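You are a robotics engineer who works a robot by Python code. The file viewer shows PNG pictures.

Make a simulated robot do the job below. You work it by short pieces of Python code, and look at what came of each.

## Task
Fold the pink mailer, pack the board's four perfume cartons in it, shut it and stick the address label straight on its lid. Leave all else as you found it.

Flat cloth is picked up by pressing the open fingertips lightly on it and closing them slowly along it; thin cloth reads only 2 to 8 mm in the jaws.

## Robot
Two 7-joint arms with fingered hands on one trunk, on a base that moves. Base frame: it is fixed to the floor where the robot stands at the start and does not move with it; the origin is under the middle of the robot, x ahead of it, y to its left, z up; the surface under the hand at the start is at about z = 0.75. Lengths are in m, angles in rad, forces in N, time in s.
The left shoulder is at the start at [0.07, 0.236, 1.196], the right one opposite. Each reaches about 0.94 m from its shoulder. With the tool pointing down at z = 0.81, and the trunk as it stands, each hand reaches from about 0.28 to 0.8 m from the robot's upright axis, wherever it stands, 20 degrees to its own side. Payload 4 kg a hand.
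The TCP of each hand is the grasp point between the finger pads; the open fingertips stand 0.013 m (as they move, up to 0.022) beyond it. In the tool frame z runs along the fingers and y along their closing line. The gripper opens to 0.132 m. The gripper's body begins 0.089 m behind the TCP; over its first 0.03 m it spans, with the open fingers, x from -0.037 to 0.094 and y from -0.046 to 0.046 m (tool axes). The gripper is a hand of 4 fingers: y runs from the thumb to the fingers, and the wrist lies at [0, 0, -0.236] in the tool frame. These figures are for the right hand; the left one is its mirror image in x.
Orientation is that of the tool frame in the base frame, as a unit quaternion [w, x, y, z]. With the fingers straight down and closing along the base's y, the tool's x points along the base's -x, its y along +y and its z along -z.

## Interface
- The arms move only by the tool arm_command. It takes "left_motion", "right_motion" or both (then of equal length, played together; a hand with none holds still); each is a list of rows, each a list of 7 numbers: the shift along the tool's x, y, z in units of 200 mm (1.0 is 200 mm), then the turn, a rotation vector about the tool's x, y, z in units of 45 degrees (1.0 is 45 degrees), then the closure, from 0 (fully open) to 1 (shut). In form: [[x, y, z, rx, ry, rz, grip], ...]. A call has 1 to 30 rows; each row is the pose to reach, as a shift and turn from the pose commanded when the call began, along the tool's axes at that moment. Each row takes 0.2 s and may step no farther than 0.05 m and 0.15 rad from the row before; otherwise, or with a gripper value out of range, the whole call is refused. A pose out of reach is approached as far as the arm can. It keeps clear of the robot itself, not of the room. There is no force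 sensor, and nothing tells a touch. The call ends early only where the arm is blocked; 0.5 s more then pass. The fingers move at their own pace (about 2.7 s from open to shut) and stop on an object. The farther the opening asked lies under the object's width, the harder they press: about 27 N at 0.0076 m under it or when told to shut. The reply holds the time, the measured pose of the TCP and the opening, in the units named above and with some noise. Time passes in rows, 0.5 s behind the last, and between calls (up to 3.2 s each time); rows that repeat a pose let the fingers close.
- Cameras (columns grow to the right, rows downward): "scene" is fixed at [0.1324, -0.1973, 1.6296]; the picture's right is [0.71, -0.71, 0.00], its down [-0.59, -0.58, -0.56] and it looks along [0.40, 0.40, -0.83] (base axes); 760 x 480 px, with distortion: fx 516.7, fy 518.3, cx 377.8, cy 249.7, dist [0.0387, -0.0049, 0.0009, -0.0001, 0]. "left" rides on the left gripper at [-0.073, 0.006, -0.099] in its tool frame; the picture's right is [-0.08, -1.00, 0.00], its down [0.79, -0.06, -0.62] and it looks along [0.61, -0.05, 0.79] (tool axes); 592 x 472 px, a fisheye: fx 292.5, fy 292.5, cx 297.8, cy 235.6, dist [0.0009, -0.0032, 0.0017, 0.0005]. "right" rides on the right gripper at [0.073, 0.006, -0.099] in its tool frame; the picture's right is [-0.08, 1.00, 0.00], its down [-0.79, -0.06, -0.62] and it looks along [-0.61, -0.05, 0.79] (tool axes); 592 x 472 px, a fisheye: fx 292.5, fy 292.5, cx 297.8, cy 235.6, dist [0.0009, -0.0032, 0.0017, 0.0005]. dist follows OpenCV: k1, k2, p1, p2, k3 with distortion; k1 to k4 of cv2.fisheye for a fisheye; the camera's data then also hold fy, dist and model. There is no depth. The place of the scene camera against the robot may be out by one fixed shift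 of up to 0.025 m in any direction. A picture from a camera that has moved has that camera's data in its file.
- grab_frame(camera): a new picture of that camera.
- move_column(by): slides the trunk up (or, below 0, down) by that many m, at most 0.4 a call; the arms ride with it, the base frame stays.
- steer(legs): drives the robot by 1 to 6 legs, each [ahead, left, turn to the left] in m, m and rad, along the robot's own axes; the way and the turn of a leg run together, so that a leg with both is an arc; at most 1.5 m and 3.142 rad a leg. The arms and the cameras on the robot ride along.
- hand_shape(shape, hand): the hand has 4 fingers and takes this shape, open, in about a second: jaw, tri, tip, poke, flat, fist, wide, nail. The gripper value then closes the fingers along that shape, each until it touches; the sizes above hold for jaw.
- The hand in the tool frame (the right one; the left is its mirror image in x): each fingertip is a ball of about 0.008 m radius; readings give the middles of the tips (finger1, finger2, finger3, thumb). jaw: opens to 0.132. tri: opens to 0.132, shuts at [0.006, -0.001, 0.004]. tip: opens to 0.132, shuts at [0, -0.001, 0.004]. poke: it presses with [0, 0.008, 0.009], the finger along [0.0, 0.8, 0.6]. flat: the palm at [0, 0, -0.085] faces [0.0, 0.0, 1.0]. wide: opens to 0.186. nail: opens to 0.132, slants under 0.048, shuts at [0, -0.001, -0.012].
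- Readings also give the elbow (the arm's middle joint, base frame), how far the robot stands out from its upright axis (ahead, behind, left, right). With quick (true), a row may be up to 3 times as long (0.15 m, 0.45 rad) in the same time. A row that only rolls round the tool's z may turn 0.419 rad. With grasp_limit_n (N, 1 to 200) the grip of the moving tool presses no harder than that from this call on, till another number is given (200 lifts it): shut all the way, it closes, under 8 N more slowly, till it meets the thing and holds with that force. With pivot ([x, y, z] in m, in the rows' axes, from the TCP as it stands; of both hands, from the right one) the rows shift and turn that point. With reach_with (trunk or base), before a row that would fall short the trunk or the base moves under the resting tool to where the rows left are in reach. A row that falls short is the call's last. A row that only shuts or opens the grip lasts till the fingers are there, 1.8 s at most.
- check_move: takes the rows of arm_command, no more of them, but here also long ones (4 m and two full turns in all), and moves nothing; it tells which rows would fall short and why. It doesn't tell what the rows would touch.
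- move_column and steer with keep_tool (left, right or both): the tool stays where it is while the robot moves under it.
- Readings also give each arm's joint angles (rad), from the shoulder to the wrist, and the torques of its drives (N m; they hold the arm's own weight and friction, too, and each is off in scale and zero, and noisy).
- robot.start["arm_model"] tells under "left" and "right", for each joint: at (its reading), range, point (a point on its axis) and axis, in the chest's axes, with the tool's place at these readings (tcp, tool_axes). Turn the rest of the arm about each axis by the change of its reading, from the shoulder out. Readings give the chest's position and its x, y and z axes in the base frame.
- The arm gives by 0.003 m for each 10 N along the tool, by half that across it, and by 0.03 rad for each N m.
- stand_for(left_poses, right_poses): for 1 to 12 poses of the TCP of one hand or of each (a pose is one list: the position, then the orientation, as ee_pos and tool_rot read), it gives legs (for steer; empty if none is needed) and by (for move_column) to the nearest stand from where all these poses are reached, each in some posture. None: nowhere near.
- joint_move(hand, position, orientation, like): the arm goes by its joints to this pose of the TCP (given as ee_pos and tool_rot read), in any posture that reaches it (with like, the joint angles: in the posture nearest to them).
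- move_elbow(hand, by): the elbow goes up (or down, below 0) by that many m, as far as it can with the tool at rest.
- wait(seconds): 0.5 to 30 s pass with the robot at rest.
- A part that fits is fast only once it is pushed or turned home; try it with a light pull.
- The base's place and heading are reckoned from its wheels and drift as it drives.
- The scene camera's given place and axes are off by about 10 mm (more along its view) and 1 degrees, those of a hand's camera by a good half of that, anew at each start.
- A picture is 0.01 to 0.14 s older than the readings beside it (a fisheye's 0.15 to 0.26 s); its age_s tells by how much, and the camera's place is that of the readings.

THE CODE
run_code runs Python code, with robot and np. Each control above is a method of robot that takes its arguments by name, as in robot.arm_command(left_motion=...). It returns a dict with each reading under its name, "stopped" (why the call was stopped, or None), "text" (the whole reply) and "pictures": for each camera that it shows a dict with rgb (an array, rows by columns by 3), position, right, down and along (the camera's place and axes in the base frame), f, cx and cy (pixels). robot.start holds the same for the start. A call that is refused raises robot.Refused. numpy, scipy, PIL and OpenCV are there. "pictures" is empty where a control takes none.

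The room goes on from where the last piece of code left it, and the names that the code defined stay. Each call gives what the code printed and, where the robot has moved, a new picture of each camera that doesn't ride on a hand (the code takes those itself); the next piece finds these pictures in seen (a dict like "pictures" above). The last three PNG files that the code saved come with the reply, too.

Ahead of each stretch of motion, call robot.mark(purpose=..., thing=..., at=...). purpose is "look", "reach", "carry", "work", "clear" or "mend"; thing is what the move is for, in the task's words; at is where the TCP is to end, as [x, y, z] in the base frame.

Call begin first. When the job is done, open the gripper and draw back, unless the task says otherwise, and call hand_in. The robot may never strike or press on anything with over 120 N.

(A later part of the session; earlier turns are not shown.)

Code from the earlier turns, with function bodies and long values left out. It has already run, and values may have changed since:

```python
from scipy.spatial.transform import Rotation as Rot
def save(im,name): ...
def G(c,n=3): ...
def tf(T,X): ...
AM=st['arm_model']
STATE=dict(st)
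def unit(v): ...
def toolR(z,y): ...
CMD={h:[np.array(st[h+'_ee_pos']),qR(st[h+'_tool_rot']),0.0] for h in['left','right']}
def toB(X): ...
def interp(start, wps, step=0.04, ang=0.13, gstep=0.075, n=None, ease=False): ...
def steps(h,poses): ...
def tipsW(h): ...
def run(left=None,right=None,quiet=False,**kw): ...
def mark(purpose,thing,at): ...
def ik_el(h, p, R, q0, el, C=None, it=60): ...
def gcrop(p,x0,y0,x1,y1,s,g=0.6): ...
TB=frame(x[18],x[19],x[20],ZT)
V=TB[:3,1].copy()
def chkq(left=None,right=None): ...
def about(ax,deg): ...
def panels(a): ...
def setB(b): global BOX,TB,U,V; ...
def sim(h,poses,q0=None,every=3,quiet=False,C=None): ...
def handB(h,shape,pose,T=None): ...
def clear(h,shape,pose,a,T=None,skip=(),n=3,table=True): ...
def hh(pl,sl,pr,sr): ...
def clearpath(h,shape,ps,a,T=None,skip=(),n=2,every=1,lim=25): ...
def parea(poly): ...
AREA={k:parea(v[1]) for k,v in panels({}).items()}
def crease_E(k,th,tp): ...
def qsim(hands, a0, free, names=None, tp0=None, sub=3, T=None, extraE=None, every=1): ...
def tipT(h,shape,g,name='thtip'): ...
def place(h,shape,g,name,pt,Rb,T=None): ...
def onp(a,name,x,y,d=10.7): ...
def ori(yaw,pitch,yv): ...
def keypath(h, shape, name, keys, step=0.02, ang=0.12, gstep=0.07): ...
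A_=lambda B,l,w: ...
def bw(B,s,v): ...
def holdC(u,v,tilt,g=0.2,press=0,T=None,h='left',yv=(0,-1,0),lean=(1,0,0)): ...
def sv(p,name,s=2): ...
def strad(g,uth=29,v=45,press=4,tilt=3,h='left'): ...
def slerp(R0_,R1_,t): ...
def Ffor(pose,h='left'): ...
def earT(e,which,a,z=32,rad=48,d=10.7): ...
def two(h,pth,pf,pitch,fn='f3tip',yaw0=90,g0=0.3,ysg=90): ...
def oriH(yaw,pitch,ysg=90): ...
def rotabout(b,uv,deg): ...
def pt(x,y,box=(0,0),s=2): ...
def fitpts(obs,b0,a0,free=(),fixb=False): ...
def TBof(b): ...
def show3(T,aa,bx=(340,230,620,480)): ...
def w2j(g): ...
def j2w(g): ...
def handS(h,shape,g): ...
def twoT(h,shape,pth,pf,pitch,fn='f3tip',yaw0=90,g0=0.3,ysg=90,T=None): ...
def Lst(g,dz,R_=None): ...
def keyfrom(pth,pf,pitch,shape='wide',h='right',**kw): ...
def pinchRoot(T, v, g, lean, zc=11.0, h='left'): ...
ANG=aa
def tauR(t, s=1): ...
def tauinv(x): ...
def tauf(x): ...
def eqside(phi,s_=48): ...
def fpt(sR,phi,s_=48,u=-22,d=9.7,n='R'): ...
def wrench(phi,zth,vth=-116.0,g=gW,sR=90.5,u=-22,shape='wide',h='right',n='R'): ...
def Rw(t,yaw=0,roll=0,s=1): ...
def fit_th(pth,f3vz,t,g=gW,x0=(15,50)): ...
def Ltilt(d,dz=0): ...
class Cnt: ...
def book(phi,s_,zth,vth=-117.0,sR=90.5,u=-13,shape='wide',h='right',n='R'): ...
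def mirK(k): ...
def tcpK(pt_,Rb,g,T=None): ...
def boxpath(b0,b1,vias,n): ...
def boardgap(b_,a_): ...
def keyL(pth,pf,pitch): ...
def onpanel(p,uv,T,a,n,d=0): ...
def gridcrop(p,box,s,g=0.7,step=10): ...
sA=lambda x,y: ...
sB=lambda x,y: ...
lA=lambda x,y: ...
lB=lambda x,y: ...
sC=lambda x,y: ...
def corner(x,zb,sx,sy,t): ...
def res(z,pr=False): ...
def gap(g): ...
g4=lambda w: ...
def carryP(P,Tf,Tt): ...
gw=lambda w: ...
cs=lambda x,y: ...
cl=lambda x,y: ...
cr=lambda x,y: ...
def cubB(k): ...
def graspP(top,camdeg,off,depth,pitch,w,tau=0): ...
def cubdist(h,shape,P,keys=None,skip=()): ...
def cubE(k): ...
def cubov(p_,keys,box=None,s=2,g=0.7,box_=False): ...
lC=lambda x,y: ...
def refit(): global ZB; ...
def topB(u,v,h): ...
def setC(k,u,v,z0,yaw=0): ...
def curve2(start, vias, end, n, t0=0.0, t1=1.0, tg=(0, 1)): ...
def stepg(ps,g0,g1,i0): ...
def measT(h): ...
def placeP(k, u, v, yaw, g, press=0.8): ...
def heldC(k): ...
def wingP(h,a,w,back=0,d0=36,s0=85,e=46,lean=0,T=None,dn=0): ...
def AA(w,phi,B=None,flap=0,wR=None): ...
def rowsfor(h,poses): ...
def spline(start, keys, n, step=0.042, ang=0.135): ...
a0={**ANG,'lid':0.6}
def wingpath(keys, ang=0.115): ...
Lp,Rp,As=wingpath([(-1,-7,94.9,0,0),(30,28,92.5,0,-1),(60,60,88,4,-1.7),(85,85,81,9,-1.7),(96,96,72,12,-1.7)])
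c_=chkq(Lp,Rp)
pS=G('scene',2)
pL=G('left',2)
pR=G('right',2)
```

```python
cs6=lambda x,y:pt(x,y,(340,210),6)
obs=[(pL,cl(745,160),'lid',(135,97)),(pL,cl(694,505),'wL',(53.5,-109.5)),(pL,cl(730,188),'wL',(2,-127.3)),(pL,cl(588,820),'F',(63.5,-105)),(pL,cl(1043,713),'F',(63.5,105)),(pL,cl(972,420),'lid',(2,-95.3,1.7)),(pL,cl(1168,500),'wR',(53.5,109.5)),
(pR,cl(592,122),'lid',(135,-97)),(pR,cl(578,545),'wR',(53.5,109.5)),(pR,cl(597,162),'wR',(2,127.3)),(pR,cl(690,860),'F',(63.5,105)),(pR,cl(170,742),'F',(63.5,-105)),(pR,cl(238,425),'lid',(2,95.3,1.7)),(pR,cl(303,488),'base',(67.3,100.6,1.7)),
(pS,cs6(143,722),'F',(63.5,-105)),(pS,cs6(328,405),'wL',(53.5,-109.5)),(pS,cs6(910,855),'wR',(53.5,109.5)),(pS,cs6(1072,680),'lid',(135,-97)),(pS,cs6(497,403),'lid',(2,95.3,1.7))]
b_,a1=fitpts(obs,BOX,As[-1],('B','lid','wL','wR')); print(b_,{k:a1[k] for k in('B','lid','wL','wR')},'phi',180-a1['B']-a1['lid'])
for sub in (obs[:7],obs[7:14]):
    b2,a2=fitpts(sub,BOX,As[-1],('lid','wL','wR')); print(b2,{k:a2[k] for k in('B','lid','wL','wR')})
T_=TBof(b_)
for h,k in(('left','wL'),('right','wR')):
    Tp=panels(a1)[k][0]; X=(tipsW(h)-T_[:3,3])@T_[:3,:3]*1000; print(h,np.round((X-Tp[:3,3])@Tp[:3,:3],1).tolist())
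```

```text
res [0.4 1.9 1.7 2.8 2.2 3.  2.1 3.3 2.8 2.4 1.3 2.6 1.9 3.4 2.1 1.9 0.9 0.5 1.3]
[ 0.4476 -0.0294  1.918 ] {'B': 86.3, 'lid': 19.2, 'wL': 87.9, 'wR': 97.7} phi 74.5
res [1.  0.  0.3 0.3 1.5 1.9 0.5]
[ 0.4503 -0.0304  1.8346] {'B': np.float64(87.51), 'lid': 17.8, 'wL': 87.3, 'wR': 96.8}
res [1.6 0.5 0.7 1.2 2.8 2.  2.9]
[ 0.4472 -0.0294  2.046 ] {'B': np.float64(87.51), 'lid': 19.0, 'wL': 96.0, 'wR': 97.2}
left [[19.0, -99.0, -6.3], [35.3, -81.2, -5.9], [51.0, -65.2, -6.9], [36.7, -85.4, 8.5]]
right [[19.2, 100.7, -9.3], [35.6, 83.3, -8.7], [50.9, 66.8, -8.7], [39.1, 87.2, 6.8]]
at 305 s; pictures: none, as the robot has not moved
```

```python
setB(b_); A1=dict(a1)
def lidT(a_): Tp=panels(a_)['lid'][0].copy(); Tp[:3,3]/=1000; return TB@Tp
def lidA(a_,phi,B): return {**a_,'B':B,'lid':180-phi-B}
Lp=[];Rp=[];ph0=180-A1['B']-A1['lid']
for t in np.array([0.08,0.22,0.4,0.58,0.76,0.91,1.0]):
    a_=lidA(A1,ph0+(50-ph0)*t,A1['B']+2*t)
    l_=carryP(CMD['left'],lidT(A1),lidT(a_)); l_=(l_[0]-V*0.004*min(1,t/0.2),l_[1],1.0); Lp.append(l_); Rp.append(carryP(CMD['right'],lidT(A1),lidT(a_)))
A2={**a_,'wL':94}
print(steps('left',Lp),clear('left','wide',Lp[-1],A2,skip=('wL',)),clear('right','wide',Rp[-1],A2,skip=('wR',))); c_=chkq(Lp,Rp); print(c_); assert c_.startswith('every')
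mark('work','lid of the pink mailer',Lp[-1][0])
r=run(left=Lp,right=Rp)
for h in('left','right'): print(np.round(np.array(STATE[h+'_fingertips'])*1000,1).tolist(),STATE[h+'_elbow'])
pS=G('scene',2); pL=G('left',2); pR=G('right',2)
show3(TB,A2,(340,190,620,450))
```

```text
(np.float64(0.007447925696988967), np.float64(0.0769690200129501)) [('rL', (5.7, 'f3D')), ('sL', (6.4, 'f3D')), ('iL', (6.6, 'f3tip'))] [('rR', (5.6, 'f3D')), ('sR', (6.5, 'f3D')), ('iR', (6.9, 'f3tip'))]
every row is in reach
["left joints allow a turn about the tool's z of: [4.887, -1.222]", "right joints allow a turn about the tool's z of: [1.047, -5.061]"]
t 306.6
left B [-13.7  97.1 105. ] dev [-0.3  1.6  1. ] rot dev [-0.2 -0.1  0.3] w 0.0 g 1.0
   tips [[-7.4, 102.1, 126.5], [-8.1, 101.4, 103.7], [-9.6, 100.8, 80.9], [-12.4, 85.6, 105.6]]
   q [-0.084, 0.433, -1.302, 1.773, 1.223, 0.007, 1.89] tau [1.7, -1.96, -2.0, 7.26, -0.66, 0.76, 0.05]
right B [-15.  -97.  105.1] dev [-1.7 -3.5  1. ] rot dev [-0.1 -0.2 -0.3] w 0.0018 g 1.0
   tips [[-9.0, -103.9, 127.7], [-10.0, -101.3, 103.8], [-10.8, -99.5, 81.4], [-13.6, -85.5, 105.8]]
   q [0.021, 0.66, -1.421, 1.84, 1.248, -0.037, 2.049] tau [6.05, 2.71, 2.64, 5.79, 0.29, 1.37, -0.13]
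[[-22.2, 3.9, 4.7], [0.6, 5.0, 5.1], [23.5, 6.2, 4.7], [0.2, -11.3, 2.8]] [0.0503, 0.3514, 0.9686]
[[23.3, 5.8, 4.1], [-0.7, 5.0, 4.5], [-23.2, 4.9, 4.9], [-0.1, -11.3, 2.9]] [0.0789, -0.4229, 1.004]
at 307 s; pictures: scene, S.png, L.png, R.png
```

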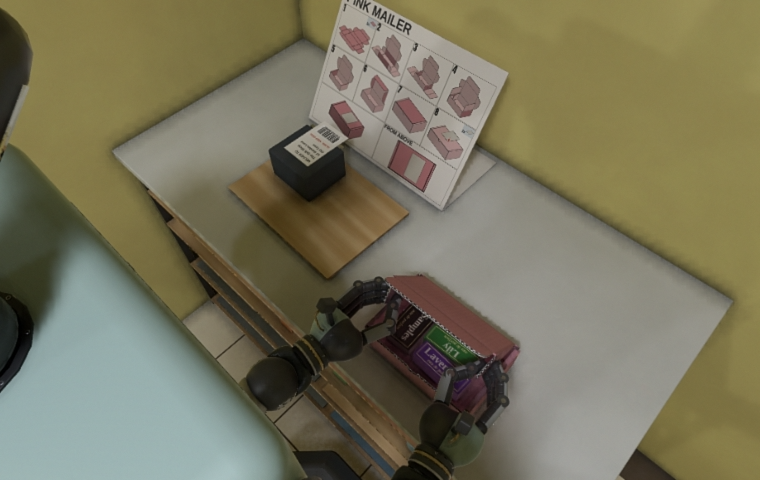

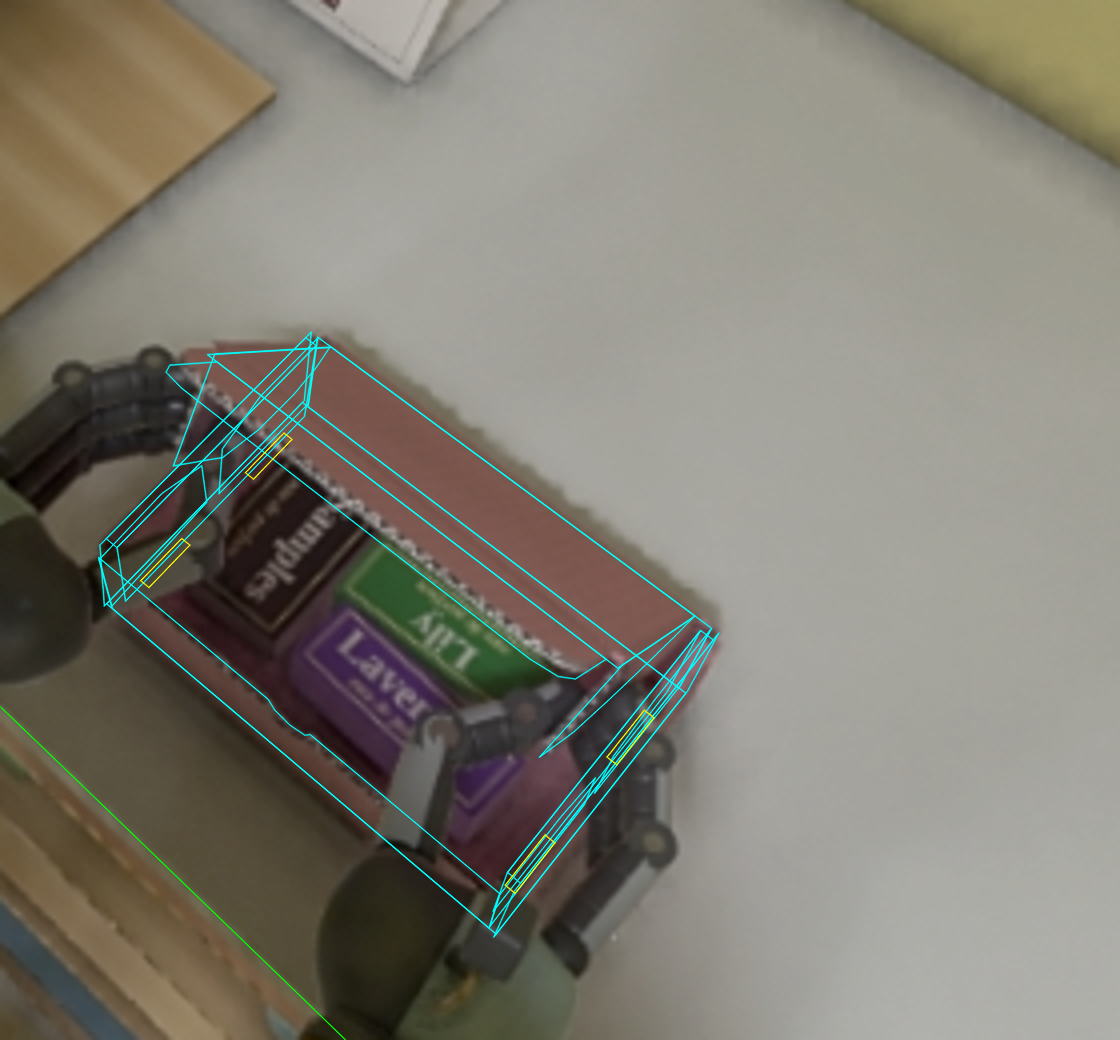

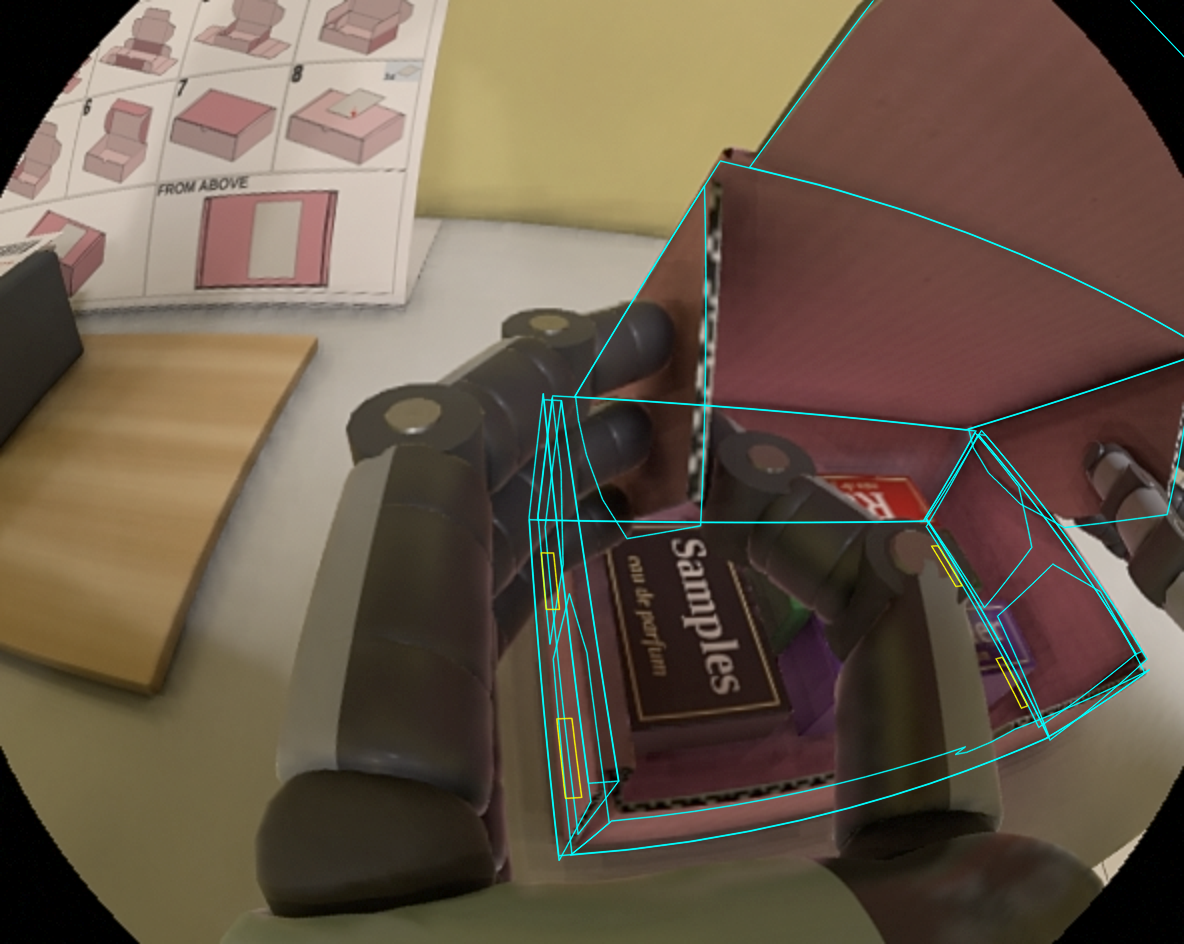

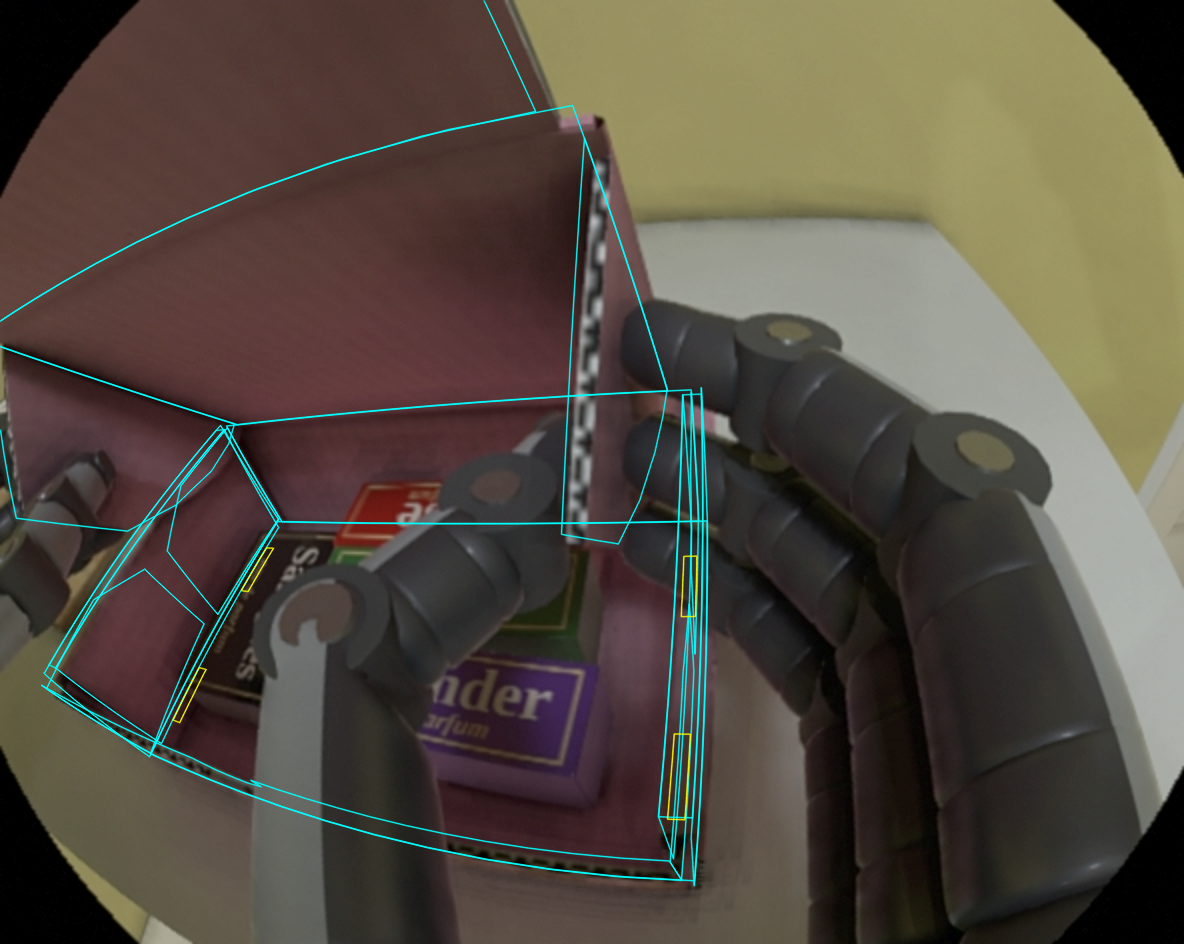

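```python
pL=G('left',4); pR=G('right',4)
save(gcrop(pL,440,150,592,380,6,0.55),'/tmp/L.png'); save(gcrop(pR,0,150,170,390,6,0.5),'/tmp/R.png'); save(gcrop(pS,340,240,560,430,6,0.7),'/tmp/S.png')
```

```text
at 307 s; pictures: L.png, R.png, S.png
```

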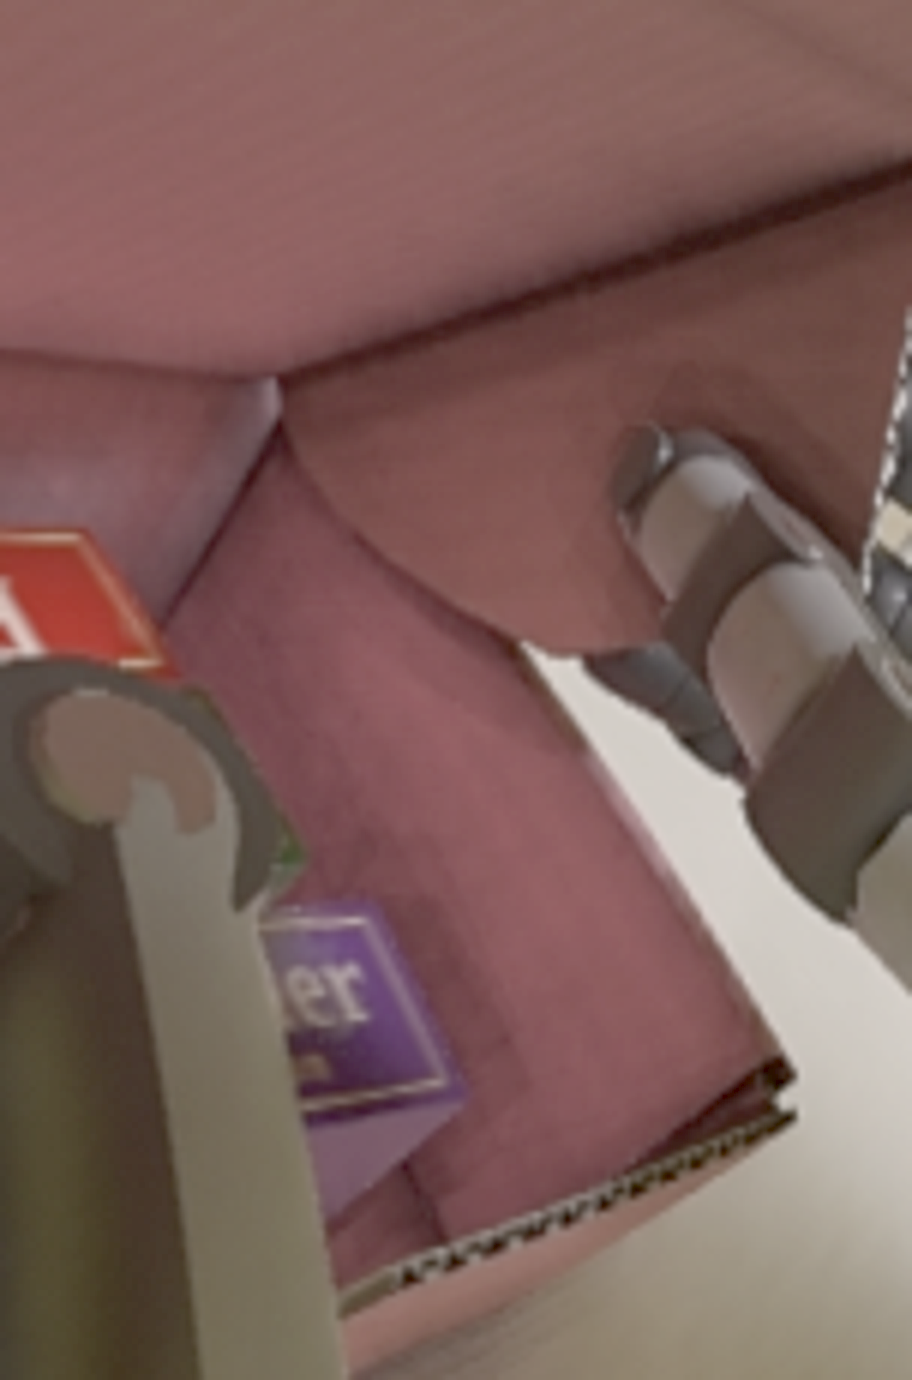

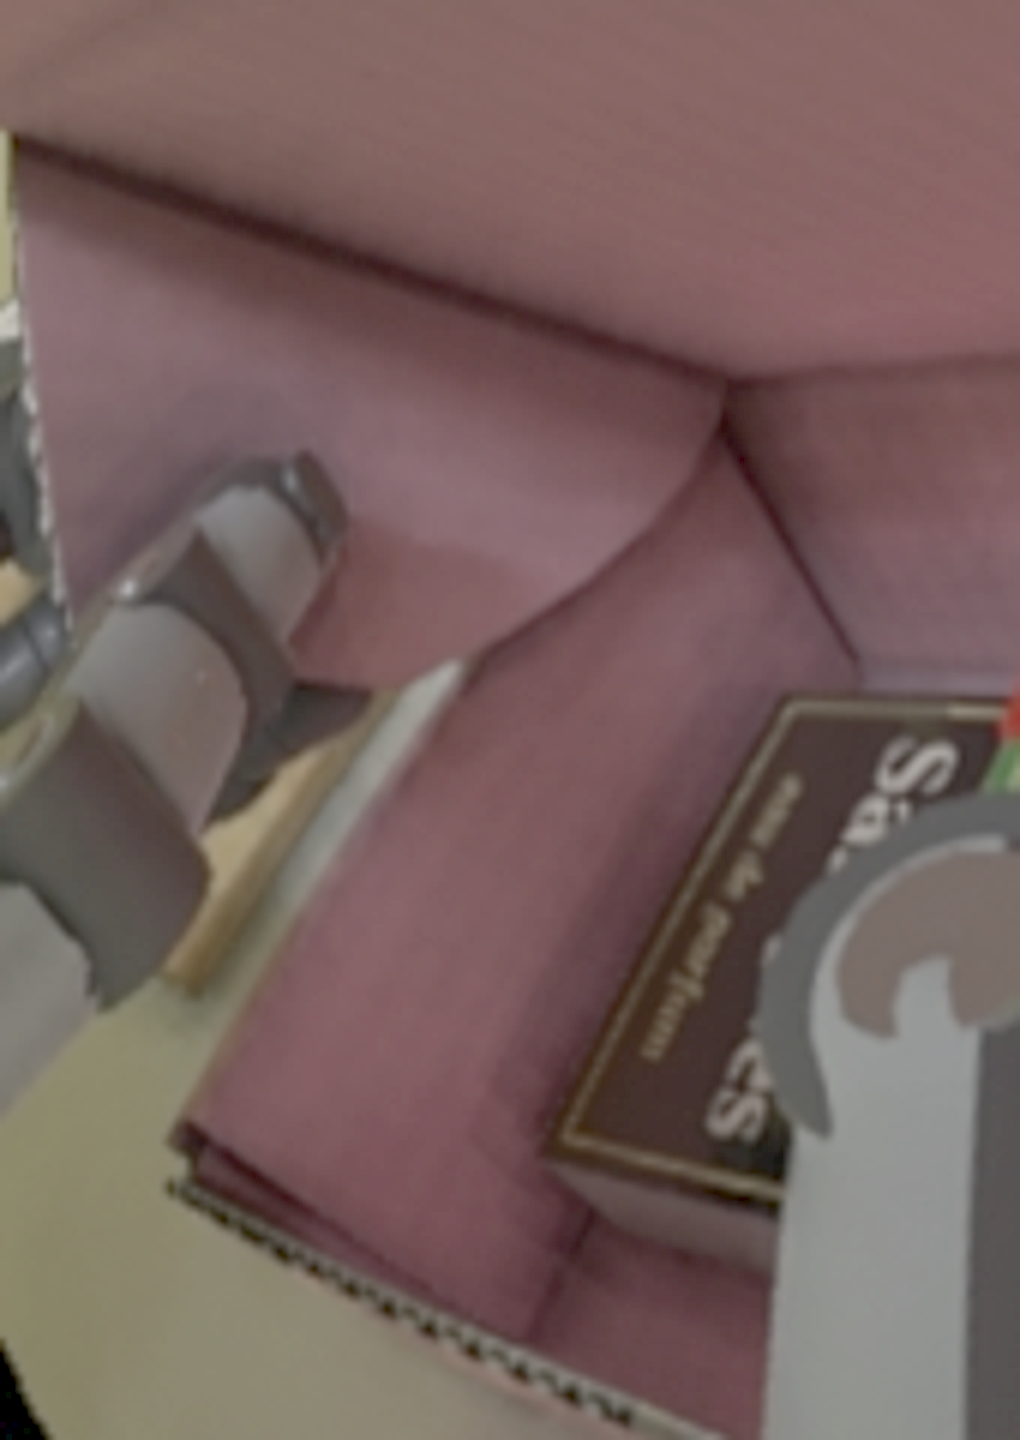

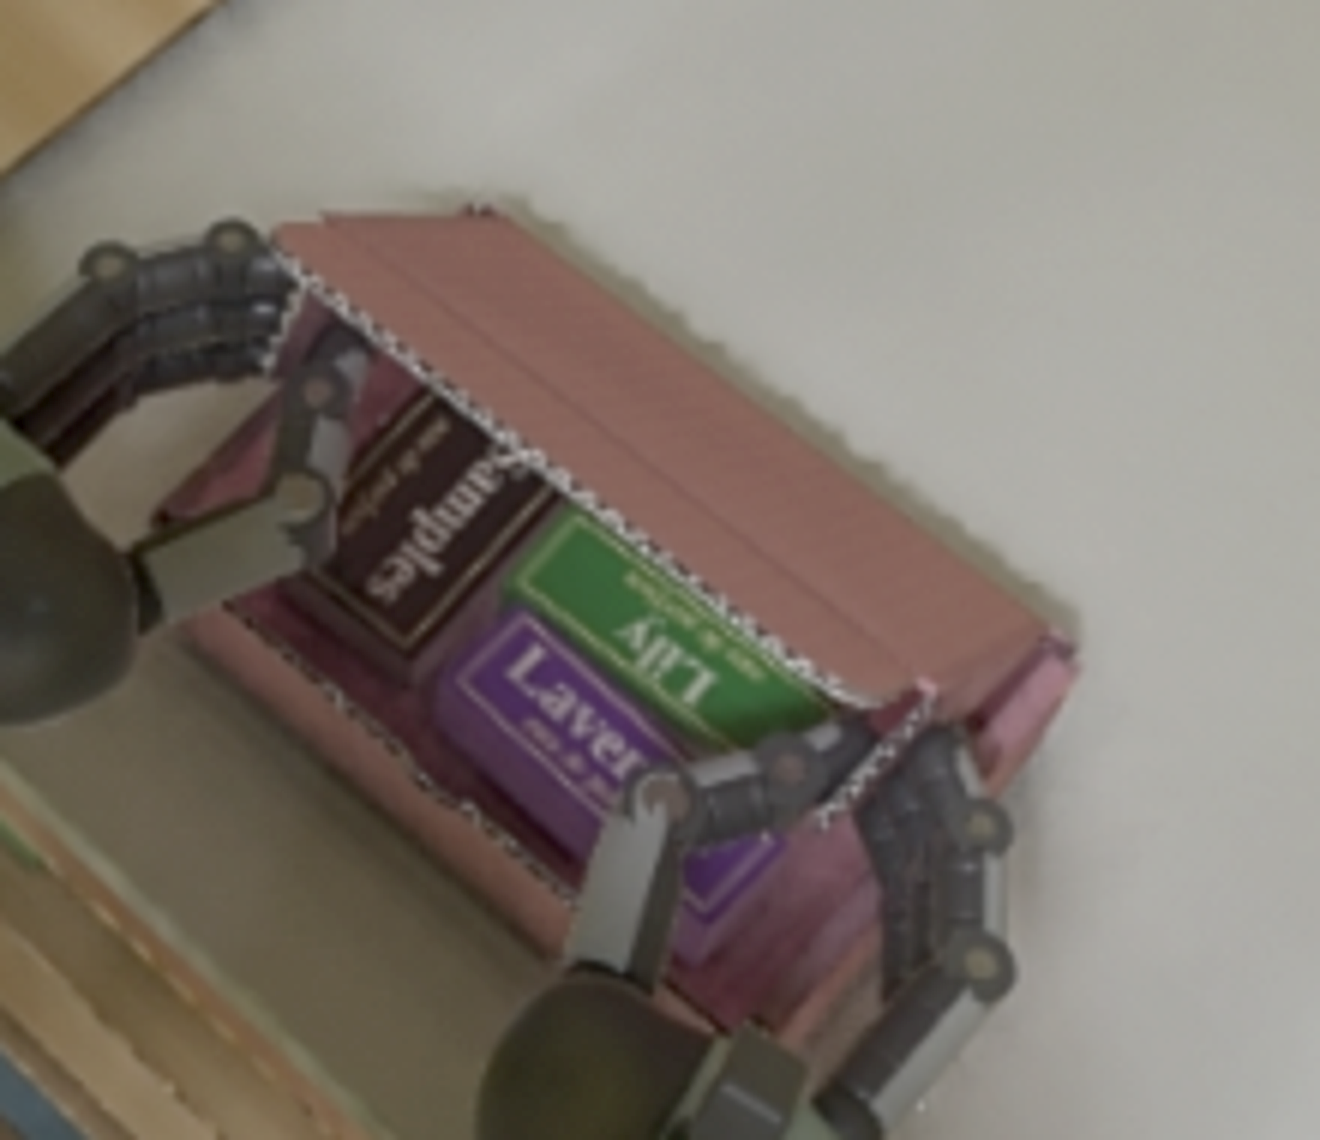

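```python
c1=lambda x,y:pt(x,y,(440,150),6); c2=lambda x,y:pt(x,y,(0,150),6); c3=lambda x,y:pt(x,y,(340,240),6)
obs=[(pL,c1(280,380),'lid',(2,-95.3,1.7)),(pL,c1(790,1115),'F',(63.5,105)),(pL,c1(866,590),'wR',(53.5,109.5)),(pL,cl(730,155),'lid',(135,97)),(pL,cl(696,502),'wL',(53.5,-109.5)),(pL,cl(622,808),'F',(63.5,-105)),
(pR,c2(722,382),'lid',(2,95.3,1.7)),(pR,c2(170,1188),'F',(63.5,-105)),(pR,c2(66,620),'wL',(53.5,-109.5)),(pR,cl(598,122),'lid',(135,-97)),(pR,cl(576,542),'wR',(53.5,109.5)),(pR,cl(698,880),'F',(63.5,105)),
(pS,c3(325,218),'lid',(135,97)),(pS,c3(928,688),'lid',(135,-97)),(pS,c3(268,368),'wL',(53.5,-109.5)),(pS,c3(822,822),'wR',(53.5,109.5)),(pS,c3(157,522),'F',(63.5,-105)),(pS,c3(1065,638),'B',(62,-105)),(pS,c3(275,240),'flap',(55,83))]
b_,a1=fitpts(obs,BOX,A2,('B','lid','wL','wR','flap')); print(b_,{k:a1[k] for k in('B','lid','wL','wR','flap')},'phi',180-a1['B']-a1['lid'])
print(AREA)
```

```text
res [3.4 3.1 3.5 1.7 1.3 1.7 2.6 6.6 1.2 4.5 3.9 5.4 0.8 3.  4.1 2.1 3.3 3.3 2.7]
[ 0.4484 -0.031   1.3676] {'B': 86.9, 'lid': 42.3, 'wL': 91.0, 'wR': 97.6, 'flap': -2.8} phi 50.8
{'base': (np.float64(29946.0), array([0., 0.])), 'F': (np.float64(13164.5), array([31.3957,  0.    ])), 'B': (np.float64(13020.0), array([31.,  0.])), 'eFR': (np.float64(3521.25), array([ 31.0928, -30.2896])), 'eFL': (np.float64(3521.25), array([31.0928, 30.2896])), 'eBL': (np.float64(3521.25), array([ 31.0928, -30.2896])), 'eBR': (np.float64(3521.25), array([31.0928, 30.2896])), 'lid': (np.float64(26190.0), array([67.5,  0. ])), 'wL': (np.float64(5159.375), array([ 23.2811, -69.2203])), 'wR': (np.float64(5159.375), array([23.2811, 69.2203])), 'flap': (np.float64(10376.0), array([28.2319,  0.    ])), 'sL': (np.float64(8883.0), array([31.5,  0. ])), 'rL': (np.float64(824.6), array([3.1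, 0. ])), 'iL': (np.float64(7899.5), array([30.2252,  0.    ])), 'sR': (np.float64(8883.0), array([31.5,  0. ])), 'rR': (np.float64(824.6), array([3.1, 0. ])), 'iR': (np.float64(7899.5), array([30.2252,  0.    ]))}
at 307 s; pictures: none, as the robot has not moved
```

```python
setB(b_); A2=dict(a1); A2['wR']=88
GC=gw(52); DC=(tipT('right','wide',GC,'f2tip')-tipT('right','wide',GC,'thtip'))*1000; print(DC)
def pitchR(pd): p_=np.radians(pd); return toolR([np.sin(p_),0,-np.cos(p_)],[-np.cos(p_),0,-np.sin(p_)])
VR=-5
def flapPt(a_,f,r_,off=9.2,v=None): return tf(panels({**a_,'flap':f})['flap'][0],[r_,VR if v is None else v,-off])
def flapK(a_,f,r_,pd,off=9.2): return place('right','wide',GC,'f2tip',flapPt(a_,f,r_,off),pitchR(pd))
p0,R0_,_=CMD['right']
k0=(p0,R0_,gw(22))
k1=(p0-R0_[:,2]*0.05-V*0.003,R0_,gw(22))
pre=flapK(A2,-3,43,12,24)
k2=(tf(TB,np.array([-85,-150,165])/1000),slerp(R0_,pre[1],0.35) if False else Rot.from_rotvec(Rot.from_matrix(pre[1]@R0_.T).as_rotvec()*0.3).as_matrix()@R0_,GC)
k3=(tf(TB,np.array([-40,-120,245])/1000),Rot.from_rotvec(Rot.from_matrix(pre[1]@R0_.T).as_rotvec()*0.7).as_matrix()@R0_,GC)
Rp=[k0]+interp(k0,[((k0[0]+k1[0])/2,R0_,k0[2],1),(*k1,1)])+spline(k1,[k2,k3,pre],0); Rp=Rp[:3]+stepg(Rp[3:],k0[2],GC,2)
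print(len(Rp),steps('right',Rp),np.round(toB(pre[0])))
for i,P in enumerate(Rp): print(i,np.round(toB(P[0])),clear('right','wide',P,A2,n=2))
SW=[flapK(A2,f,44,12-9*f/95) for f in (0,12,26,40,54,68,80,90,95)]
print(hh([CMD['left']],'wide',Rp+SW,'wide'),chkq(None,Rp+SW))
for f in (85,95,100): print(f,clear('left','wide',(CMD['left'][0],CMD['left'][1],gw(3)),{**A2,'flap':f},skip=('wL','rL','sL','iL','eFL','eBL'),n=2))
o,tp=qsim([('right','wide',[pre]+SW)],A2,['flap'],names=['flap','lid'])
```

```text
[ 0.     68.      1.7634]
18 (np.float64(0.03728050008322392), np.float64(0.13200024580982353)) [ 13.  -5. 229.]
0 [-13. -92. 104.] [('wR', (-1.1, 'f3tip')), ('rR', (5.0, 'f3tip'))]
1 [-38. -97. 105.] [('wR', (5.8, 'f2tip')), ('rR', (6.8, 'f3tip'))]
2 [ -63. -102.  107.] [('rR', (9.9, 'f3tip')), ('sR', (10.2, 'f3tip'))]
3 [ -72. -119.  119.] [('wR', (22.1, 'thtip')), ('sR', (28.0, 'f3tip'))]
4 [ -78. -133.  132.] [('wR', (34.4, 'thtip')), ('sR', (45.5, 'f3tip'))]
5 [ -83. -143.  145.] [('wR', (44.0, 'thtip')), ('flap', (51.8, 'thtip'))]
6 [ -85. -149.  158.] [('flap', (45.7, 'thtip')), ('wR', (52.7, 'thtip'))]
7 [ -84. -150.  172.] [('flap', (37.4, 'thtip')), ('lid', (55.0, 'thtip'))]
8 [ -81. -148.  189.] [('flap', (28.7, 'thtip')), ('lid', (55.8, 'thtip'))]
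9 [ -74. -144.  206.] [('flap', (24.4, 'thtip')), ('lid', (60.1, 'thtip'))]
10 [ -65. -139.  223.] [('flap', (29.0, 'thtip')), ('lid', (67.3, 'thtip'))]
11 [ -55. -132.  236.] [('flap', (38.7, 'thtip')), ('lid', (74.9, 'thtip'))]
12 [ -45. -124.  244.] [('flap', (35.8, 'f3tip')), ('lid', (71.4, 'f3tip'))]
13 [ -35. -114.  245.] [('flap', (21.0, 'f3tip')), ('lid', (64.8, 'f3tip'))]
14 [-25. -96. 244.] [('flap', (4.7, 'f3tip')), ('lid', (59.5, 'f3tip'))]
15 [-13. -70. 242.] [('flap', (-1.0, 'f3tip')), ('lid', (54.2, 'f3tip'))]
16 [ -1. -39. 237.] [('flap', (5.9, 'f3tip')), ('lid', (47.7, 'f3tip'))]
17 [ 13.  -5. 229.] [('flap', (12.6, 'f2M')), ('lid', (39.9, 'f2tip'))]
(37.0, 26, 'thP', 'f3tip') right hand would fall short: row 9.. (row 9: joint 4 at its end (1 is at the shoulder); short by 0.008 m and 0.052 rad; another posture of the arm reaches the last pose)
85 [('flap', (14.7, 'thP')), ('lid', (16.6, 'f1tip'))]
95 [('flap', (9.2, 'thP')), ('lid', (16.6, 'f1tip'))]
100 [('flap', (7.1, 'thM')), ('lid', (16.6, 'f1tip'))]
0 {'flap': 0} []
1 {'flap': 1} []
2 {'flap': 13} [('R.f1tip', 'flap', [44, -28, -10], 0.2), ('R.f2tip', 'flap', [44, -5, -10], 0.2), ('R.f3tip', 'flap', [44, 18, -10], 0.2)]
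3 {'flap': 26} [('R.f1tip', 'flap', [44, -28, -10], 0.5), ('R.f2tip', 'flap', [44, -5, -10], 0.5), ('R.f3tip', 'flap', [44, 18, -10], 0.5)]
4 {'flap': 40} [('R.f1tip', 'flap', [44, -28, -9], 0.6), ('R.f2tip', 'flap', [44, -5, -9], 0.6), ('R.f3tip', 'flap', [44, 18, -9], 0.6)]
5 {'flap': 54} [('R.f1tip', 'flap', [44, -28, -9], 0.7), ('R.f2tip', 'flap', [44, -5, -9], 0.7), ('R.f3tip', 'flap', [44, 18, -9], 0.7)]
6 {'flap': 68} [('R.f1tip', 'flap', [44, -28, -9], 0.8), ('R.f2tip', 'flap', [44, -5, -9], 0.8), ('R.f3tip', 'flap', [44, 18, -9], 0.8)]
7 {'flap': 80} [('R.f1tip', 'flap', [44, -28, -9], 0.9), ('R.f2tip', 'flap', [44, -5, -9], 0.9), ('R.f3tip', 'flap', [44, 18, -9], 0.9)]
8 {'flap': 90} [('R.f1tip', 'flap', [44, -28, -9], 1.0), ('R.f2tip', 'flap', [44, -5, -9], 1.0), ('R.f3tip', 'flap', [44, 18, -9], 1.0)]
9 {'flap': 95} [('R.f1tip', 'flap', [44, -28, -9], 1.0), ('R.f2tip', 'flap', [44, -5, -9], 1.0), ('R.f3tip', 'flap', [44, 18, -9], 1.0)]
at 307 s; pictures: scene
```

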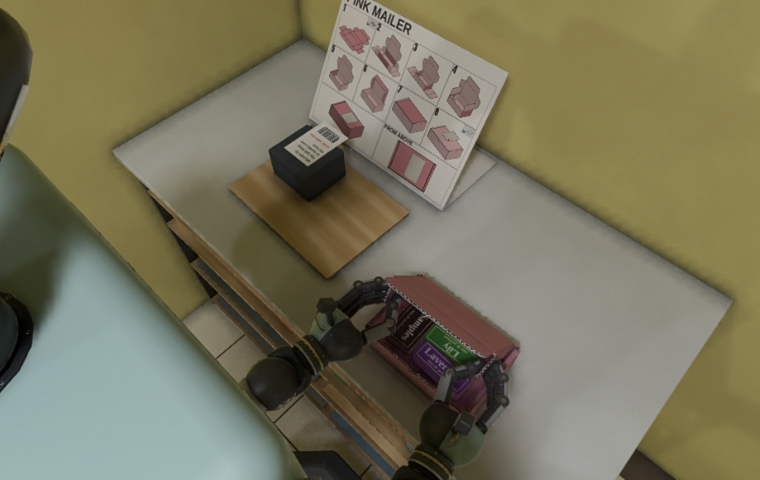

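```python
rvv=Rot.from_matrix(pre[1]@R0_.T).as_rotvec(); Rt=lambda t: Rot.from_rotvec(rvv*t).as_matrix()@R0_
k1=(p0-R0_[:,2]*0.042-V*0.003,R0_,gw(22))
for K2,K3 in((((-62,-175,130),0.14),((25,-165,215),0.62)),(((-65,-185,125),0.1),((40,-175,205),0.6))):
    k2=(tf(TB,np.array(K2[0])/1000),Rt(K2[1]),GC); k3=(tf(TB,np.array(K3[0])/1000),Rt(K3[1]),GC); k4=(pre[0]+np.array([0.012,-0.05,0.006]),Rt(0.9),GC)
    Rp=[k0]+interp(k0,[((k0[0]+k1[0])/2,R0_,k0[2],1),(*k1,1)])+spline(k1,[k2,k3,k4,pre],0); Rp=Rp[:3]+stepg(Rp[3:],k0[2],GC,5)
    print(len(Rp),steps('right',Rp)); clearpath('right','wide',Rp,A2,lim=25,n=1)
    print(chkq(None,Rp+SW)); q_,w_,m_=sim('right',Rp+SW,every=5); print(m_)
```

```text
18 (np.float64(0.04789088802780501), np.float64(0.13200024580982353))
  0 [('wR', -1.1, 'f3tip')]
  1 [('wR', 5.2, 'f2tip')]
  2 [('rR', 9.0, 'f3tip')]
  3 [('wR', 24.5, 'thtip')]
  14 [('flap', 10.6, 'f3M')]
  15 [('flap', 14.8, 'f3M')]
  16 [('flap', 16.8, 'f3M')]
  17 [('flap', 12.6, 'f1M')]
right hand would fall short: row 11.. (row 11: the arm would meet the robot's body; short by 0.003 m and 0.017 rad; another posture of the arm reaches the last pose)
0 [-0.08  0.63 -1.27  1.84  1.13  0.01  2.02] 0.0 elbow [ 0.05 -0.42  1.  ]
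5 [-0.48  0.7  -0.88  2.23  1.05 -0.2   2.04] 0.0 elbow [-0.05 -0.44  1.04]
10 [-0.22 -0.29 -0.43  2.4   1.34 -0.85  1.09] 0.0 elbow [ 0.02 -0.12  0.97]
15 [ 0.34 -0.4  -0.45  2.08  1.47 -0.03  0.69] 0.53 elbow [ 0.2  -0.09  1.01]
20 [ 0.35 -0.4  -0.43  1.88  1.47  0.14  0.9 ] 0.6575 elbow [ 0.2  -0.09  1.01]
25 [ 0.41 -0.4  -0.31  1.84  1.47  0.21  0.92] 0.7261 elbow [ 0.22 -0.09  1.02]
26 [ 0.42 -0.4  -0.29  1.83  1.47  0.21  0.93] 0.7295 elbow [ 0.22 -0.09  1.02]
0.0
19 (np.float64(0.052187016314084365), np.float64(0.12877523858844))
  0 [('wR', -1.1, 'f3tip')]
  1 [('wR', 5.2, 'f2tip')]
  2 [('rR', 9.0, 'f3tip')]
  15 [('flap', 14.8, 'f3M')]
  16 [('flap', 16.4, 'f3M')]
  17 [('flap', 16.1, 'f3M')]
  18 [('flap', 12.6, 'f1M')]
right hand would fall short: row 13.. (row 13: the arm would meet the robot's body; short by 0.011 m and 0.14 rad; another posture of the arm reaches the last pose)
0 [-0.08  0.63 -1.27  1.84  1.13  0.01  2.02] 0.0 elbow [ 0.05 -0.42  1.  ]
5 [-0.48  0.76 -0.89  2.17  1.04 -0.1   2.09] 0.0 elbow [-0.04 -0.46  1.05]
10 [-0.27  0.01 -0.5   2.36  1.16 -0.88  1.49] 0.0 elbow [ 0.   -0.22  0.95]
15 [ 0.3  -0.4  -0.4   2.18  1.47 -0.17  0.59] 0.4678 elbow [ 0.19 -0.09  1.  ]
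20 [ 0.37 -0.4  -0.44  1.88  1.47  0.16  0.91] 0.6573 elbow [ 0.21 -0.09  1.01]
25 [ 0.39 -0.4  -0.34  1.85  1.47  0.19  0.92] 0.7108 elbow [ 0.21 -0.09  1.01]
27 [ 0.42 -0.4  -0.29  1.83  1.47  0.21  0.93] 0.7295 elbow [ 0.22 -0.09  1.02]
0.0
at 307 s; pictures: scene
```

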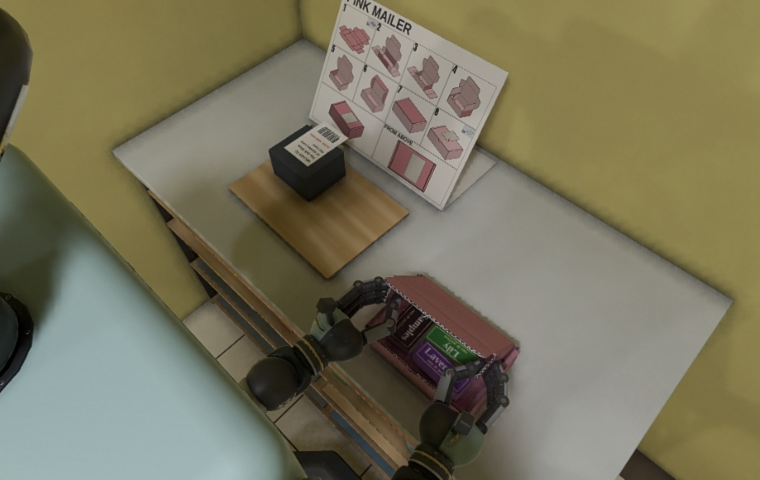

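```python
def viaR(z,t):
    # orientation with tool axis z, rolled as close as can be to the direct turn at share t
    Rd=Rt(t); z=TB[:3,:3]@unit(np.array(z,float)); ax=np.cross(Rd[:,2],z); return Rot.from_rotvec(unit(ax)*np.arccos(np.clip(Rd[:,2]@z,-1,1))).as_matrix()@Rd
cands={}
for nm_,(P2,z2,t2),(P3,z3,t3) in (('a',((-62,-165,130),(0.8,0.5,-0.3),0.1),((15,-160,205),(0.4,0.55,-0.72),0.6)),('b',((-60,-165,130),(0.72,0.62,-0.3),0.1),((15,-160,205),(0.25,0.65,-0.72),0.55)),('c',((-60,-165,130),(0.72,0.62,-0.3),0.2),((15,-160,205),(0.25,0.65,-0.72),0.7)),('d',((-60,-170,130),(0.6,0.72,-0.35),0.1),((20,-160,205),(0.1,0.7,-0.7),0.5))):
    k2=(tf(TB,np.array(P2)/1000),viaR(z2,t2),GC); k3=(tf(TB,np.array(P3)/1000),viaR(z3,t3),GC); k4=(pre[0]+np.array([0.012,-0.05,0.006]),viaR((0.2,0.2,-0.95),0.9),GC)
    Rp=[k0]+interp(k0,[((k0[0]+k1[0])/2,R0_,k0[2],1),(*k1,1)])+spline(k1,[k2,k3,k4,pre],0); Rp=Rp[:3]+stepg(Rp[3:],k0[2],GC,7); cands[nm_]=Rp
    print(nm_,len(Rp),steps('right',Rp)); clearpath('right','wide',Rp[3:],A2,lim=14,n=1)
    print(chkq(None,Rp+SW[1::2])); q_,w_,m_=sim('right',Rp+SW,quiet=True); print(np.round(q_,2),round(w_,3),round(m_,2))
```

```text
a 24 (np.float64(0.02998833425267276), np.float64(0.13472851513150336))
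  0 [('wR', 11.9, 'thtip')]
  20 [('flap', 12.6, 'f1M')]
right hand would fall short: row 12.. (row 12: joint 7 at its end (1 is at the shoulder); short by 0.015 m and 0.14 rad; another posture of the arm reaches the last pose)
[ 1.72  0.24 -2.01  1.93 -1.15 -0.05  0.06] 0.747 0.0
b 27 (np.float64(0.029268560118697894), np.float64(0.12960737369691516))
  0 [('wR', 10.2, 'thtip')]
  23 [('flap', 12.6, 'f1M')]
right hand would fall short: row 13.. (row 13: joint 5, 7 at its end (1 is at the shoulder); short by 0.012 m and 0.122 rad; another posture of the arm reaches the last pose)
[ 1.72  0.24 -2.01  1.93 -1.15 -0.05  0.06] 0.753 0.0
c 26 (np.float64(0.029187067789167524), np.float64(0.13323613914096627))
  0 [('wR', 9.8, 'thtip')]
  22 [('flap', 12.6, 'f1M')]
right hand would fall short: row 12.. (row 12: joint 7 at its end (1 is at the shoulder); short by 0.004 m and 0.035 rad; another posture of the arm reaches the last pose)
[ 1.72  0.24 -2.01  1.93 -1.15 -0.05  0.06] 0.764 0.0
d 29 (np.float64(0.029640016517463435), np.float64(0.12985687430919216))
  0 [('wR', 10.3, 'thtip')]
  25 [('flap', 12.6, 'f1M')]
right hand would fall short: row 12.. (row 12: joint 7 at its end (1 is at the shoulder); short by 0.004 m and 0.035 rad; another posture of the arm reaches the last pose)
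[ 1.72  0.24 -2.01  1.93 -1.15 -0.05  0.06] 0.724 0.0
at 307 s; pictures: scene
```

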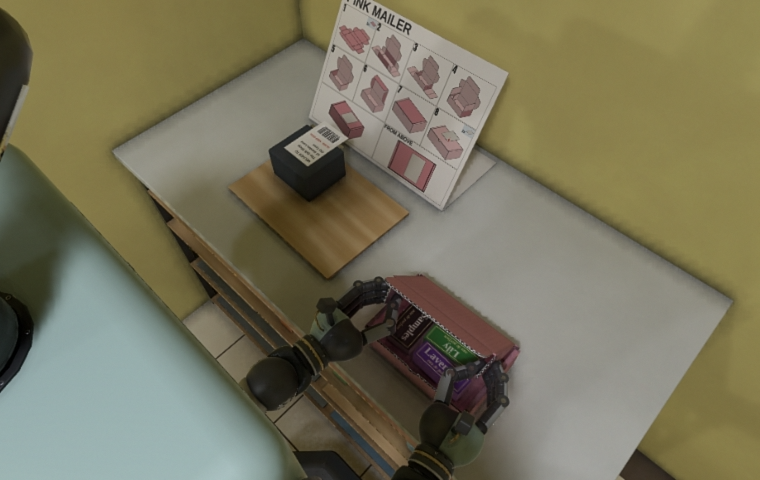

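```python
from scipy.optimize import brentq
GC=gw(46)
def cR(pd,tau): p_=np.radians(pd); return toolR([np.sin(p_),0,-np.cos(p_)],[np.cos(p_),0,np.sin(p_)])@about([1,0,0],0)@about([0,1,0],tau)
print(np.round(cR(20,25),2))
def flapT(a_,f,r_,pd,tau,off=9.4): return place('right','wide',GC,'thtip',flapPt(a_,f,r_,off),cR(pd,tau))
def lidgap(P,a_):
    X,r_,N_=handB('right','wide',P); m=np.array([n_[0]=='f' for n_ in N_]); Tp=panels(a_)['lid'][0]; L_=(X[m]-Tp[:3,3])@Tp[:3,:3]; ok=L_[:,0]<137; d=-L_[ok,2]-r_[m][ok]+0.5-1.7; i=d.argmin(); return d[i],L_[ok][i]
def holdP(a_,f,r_,tau,gap=0):
    pd=brentq(lambda x:lidgap(flapT(a_,f,r_,x,tau),a_)[0]-gap,-15,a_['B']+a_['lid']-180+84); return flapT(a_,f,r_,pd,tau),pd
VR=0
for tau in (0,15,25,35):
    o=[]
    for phi,f,r_ in ((51,95,44),(35,100,46),(22,103,46),(18,103,40)):
        a_=lidA(A2,phi,88); P,pd=holdP(a_,f,r_,tau); ms=[]
        for el in (60,75,90,105,120,135):
            q_,er,_=ik_el('right',P[0],P[1],np.array([0.8,0.6,-1.2,1.9,-0.8,-0.3,2.5]),el,None,60); rg=np.array(AM['right']['range']); m=np.minimum(q_-rg[:,0],rg[:,1]-q_)
            ms.append(round(float(m.min()),2) if er<0.002 else 'x')
        print(tau,phi,round(pd),np.round(lidgap(P,a_)[1]),ms,clear('right','wide',P,{**a_,'flap':f},skip=('flap','lid'),n=1))
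```

```text
[[-0.14  0.94  0.31]
 [ 0.91  0.    0.42]
 [ 0.4   0.34 -0.85]]
0 51 11 [110. -23.  -9.] ['x', 'x', 'x', 'x', 'x', 'x'] [('wL', (66.6, 'f1tip'))]
0 35 32 [110.  -0.  -9.] ['x', 'x', 'x', 'x', 'x', 0.29] [('F', (31.1, 'thtip'))]
0 22 45 [107.  -0.  -9.] ['x', 'x', 0.17, 0.33, 0.33, 0.15] [('F', (3.5, 'thtip'))]
0 18 38 [99.  0. -9.] ['x', 'x', 'x', 0.37, 0.34, 0.37] [('F', (2.3, 'thtip'))]
15 51 16 [109. -22.  -9.] ['x', 'x', 0.04, 'x', 'x', 'x'] [('wR', (65.4, 'f3M'))]
15 35 36 [109. -22.  -9.] ['x', 0.06, 0.22, 0.22, 0.22, 0.21] [('F', (31.1, 'thtip'))]
15 22 49 [106. -22.  -9.] ['x', 'x', 'x', 0.02, 0.18, 0.32] [('F', (3.5, 'thD'))]
15 18 43 [ 98. -22.  -9.] [0.03, 0.06, 0.21, 0.3, 0.3, 0.3] [('F', (1.3, 'thD'))]
25 51 18 [108. -20.  -9.] [0.16, 0.25, 0.29, 0.26, 0.03, 'x'] [('wR', (59.6, 'f3P'))]
25 35 38 [108. -20.  -9.] ['x', 0.18, 0.19, 0.19, 0.2, 0.2] [('F', (31.1, 'thtip'))]
25 22 51 [105. -20.  -9.] ['x', 'x', 0.16, 0.31, 0.3, 0.29] [('F', (1.9, 'thD'))]
25 18 45 [ 97. -20.  -9.] ['x', 0.0, 0.26, 0.29, 0.29, 0.28] [('F', (-0.5, 'thD'))]
35 51 20 [106. -18.  -9.] [0.16, 0.28, 0.29, 0.3, 0.32, 0.08] [('wR', (50.2, 'f3P'))]
35 35 40 [106. -18.  -9.] ['x', 0.17, 0.23, 0.23, 0.23, 0.24] [('F', (31.1, 'thtip'))]
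35 22 53 [104. -18.  -9.] ['x', 0.03, 0.35, 0.34, 0.33, 0.33] [('F', (0.2, 'thD'))]
35 18 47 [ 96. -18.  -9.] ['x', 0.08, 0.34, 0.33, 0.33, 0.32] [('F', (-2.3, 'thD'))]
at 307 s; pictures: none, as the robot has not moved
```

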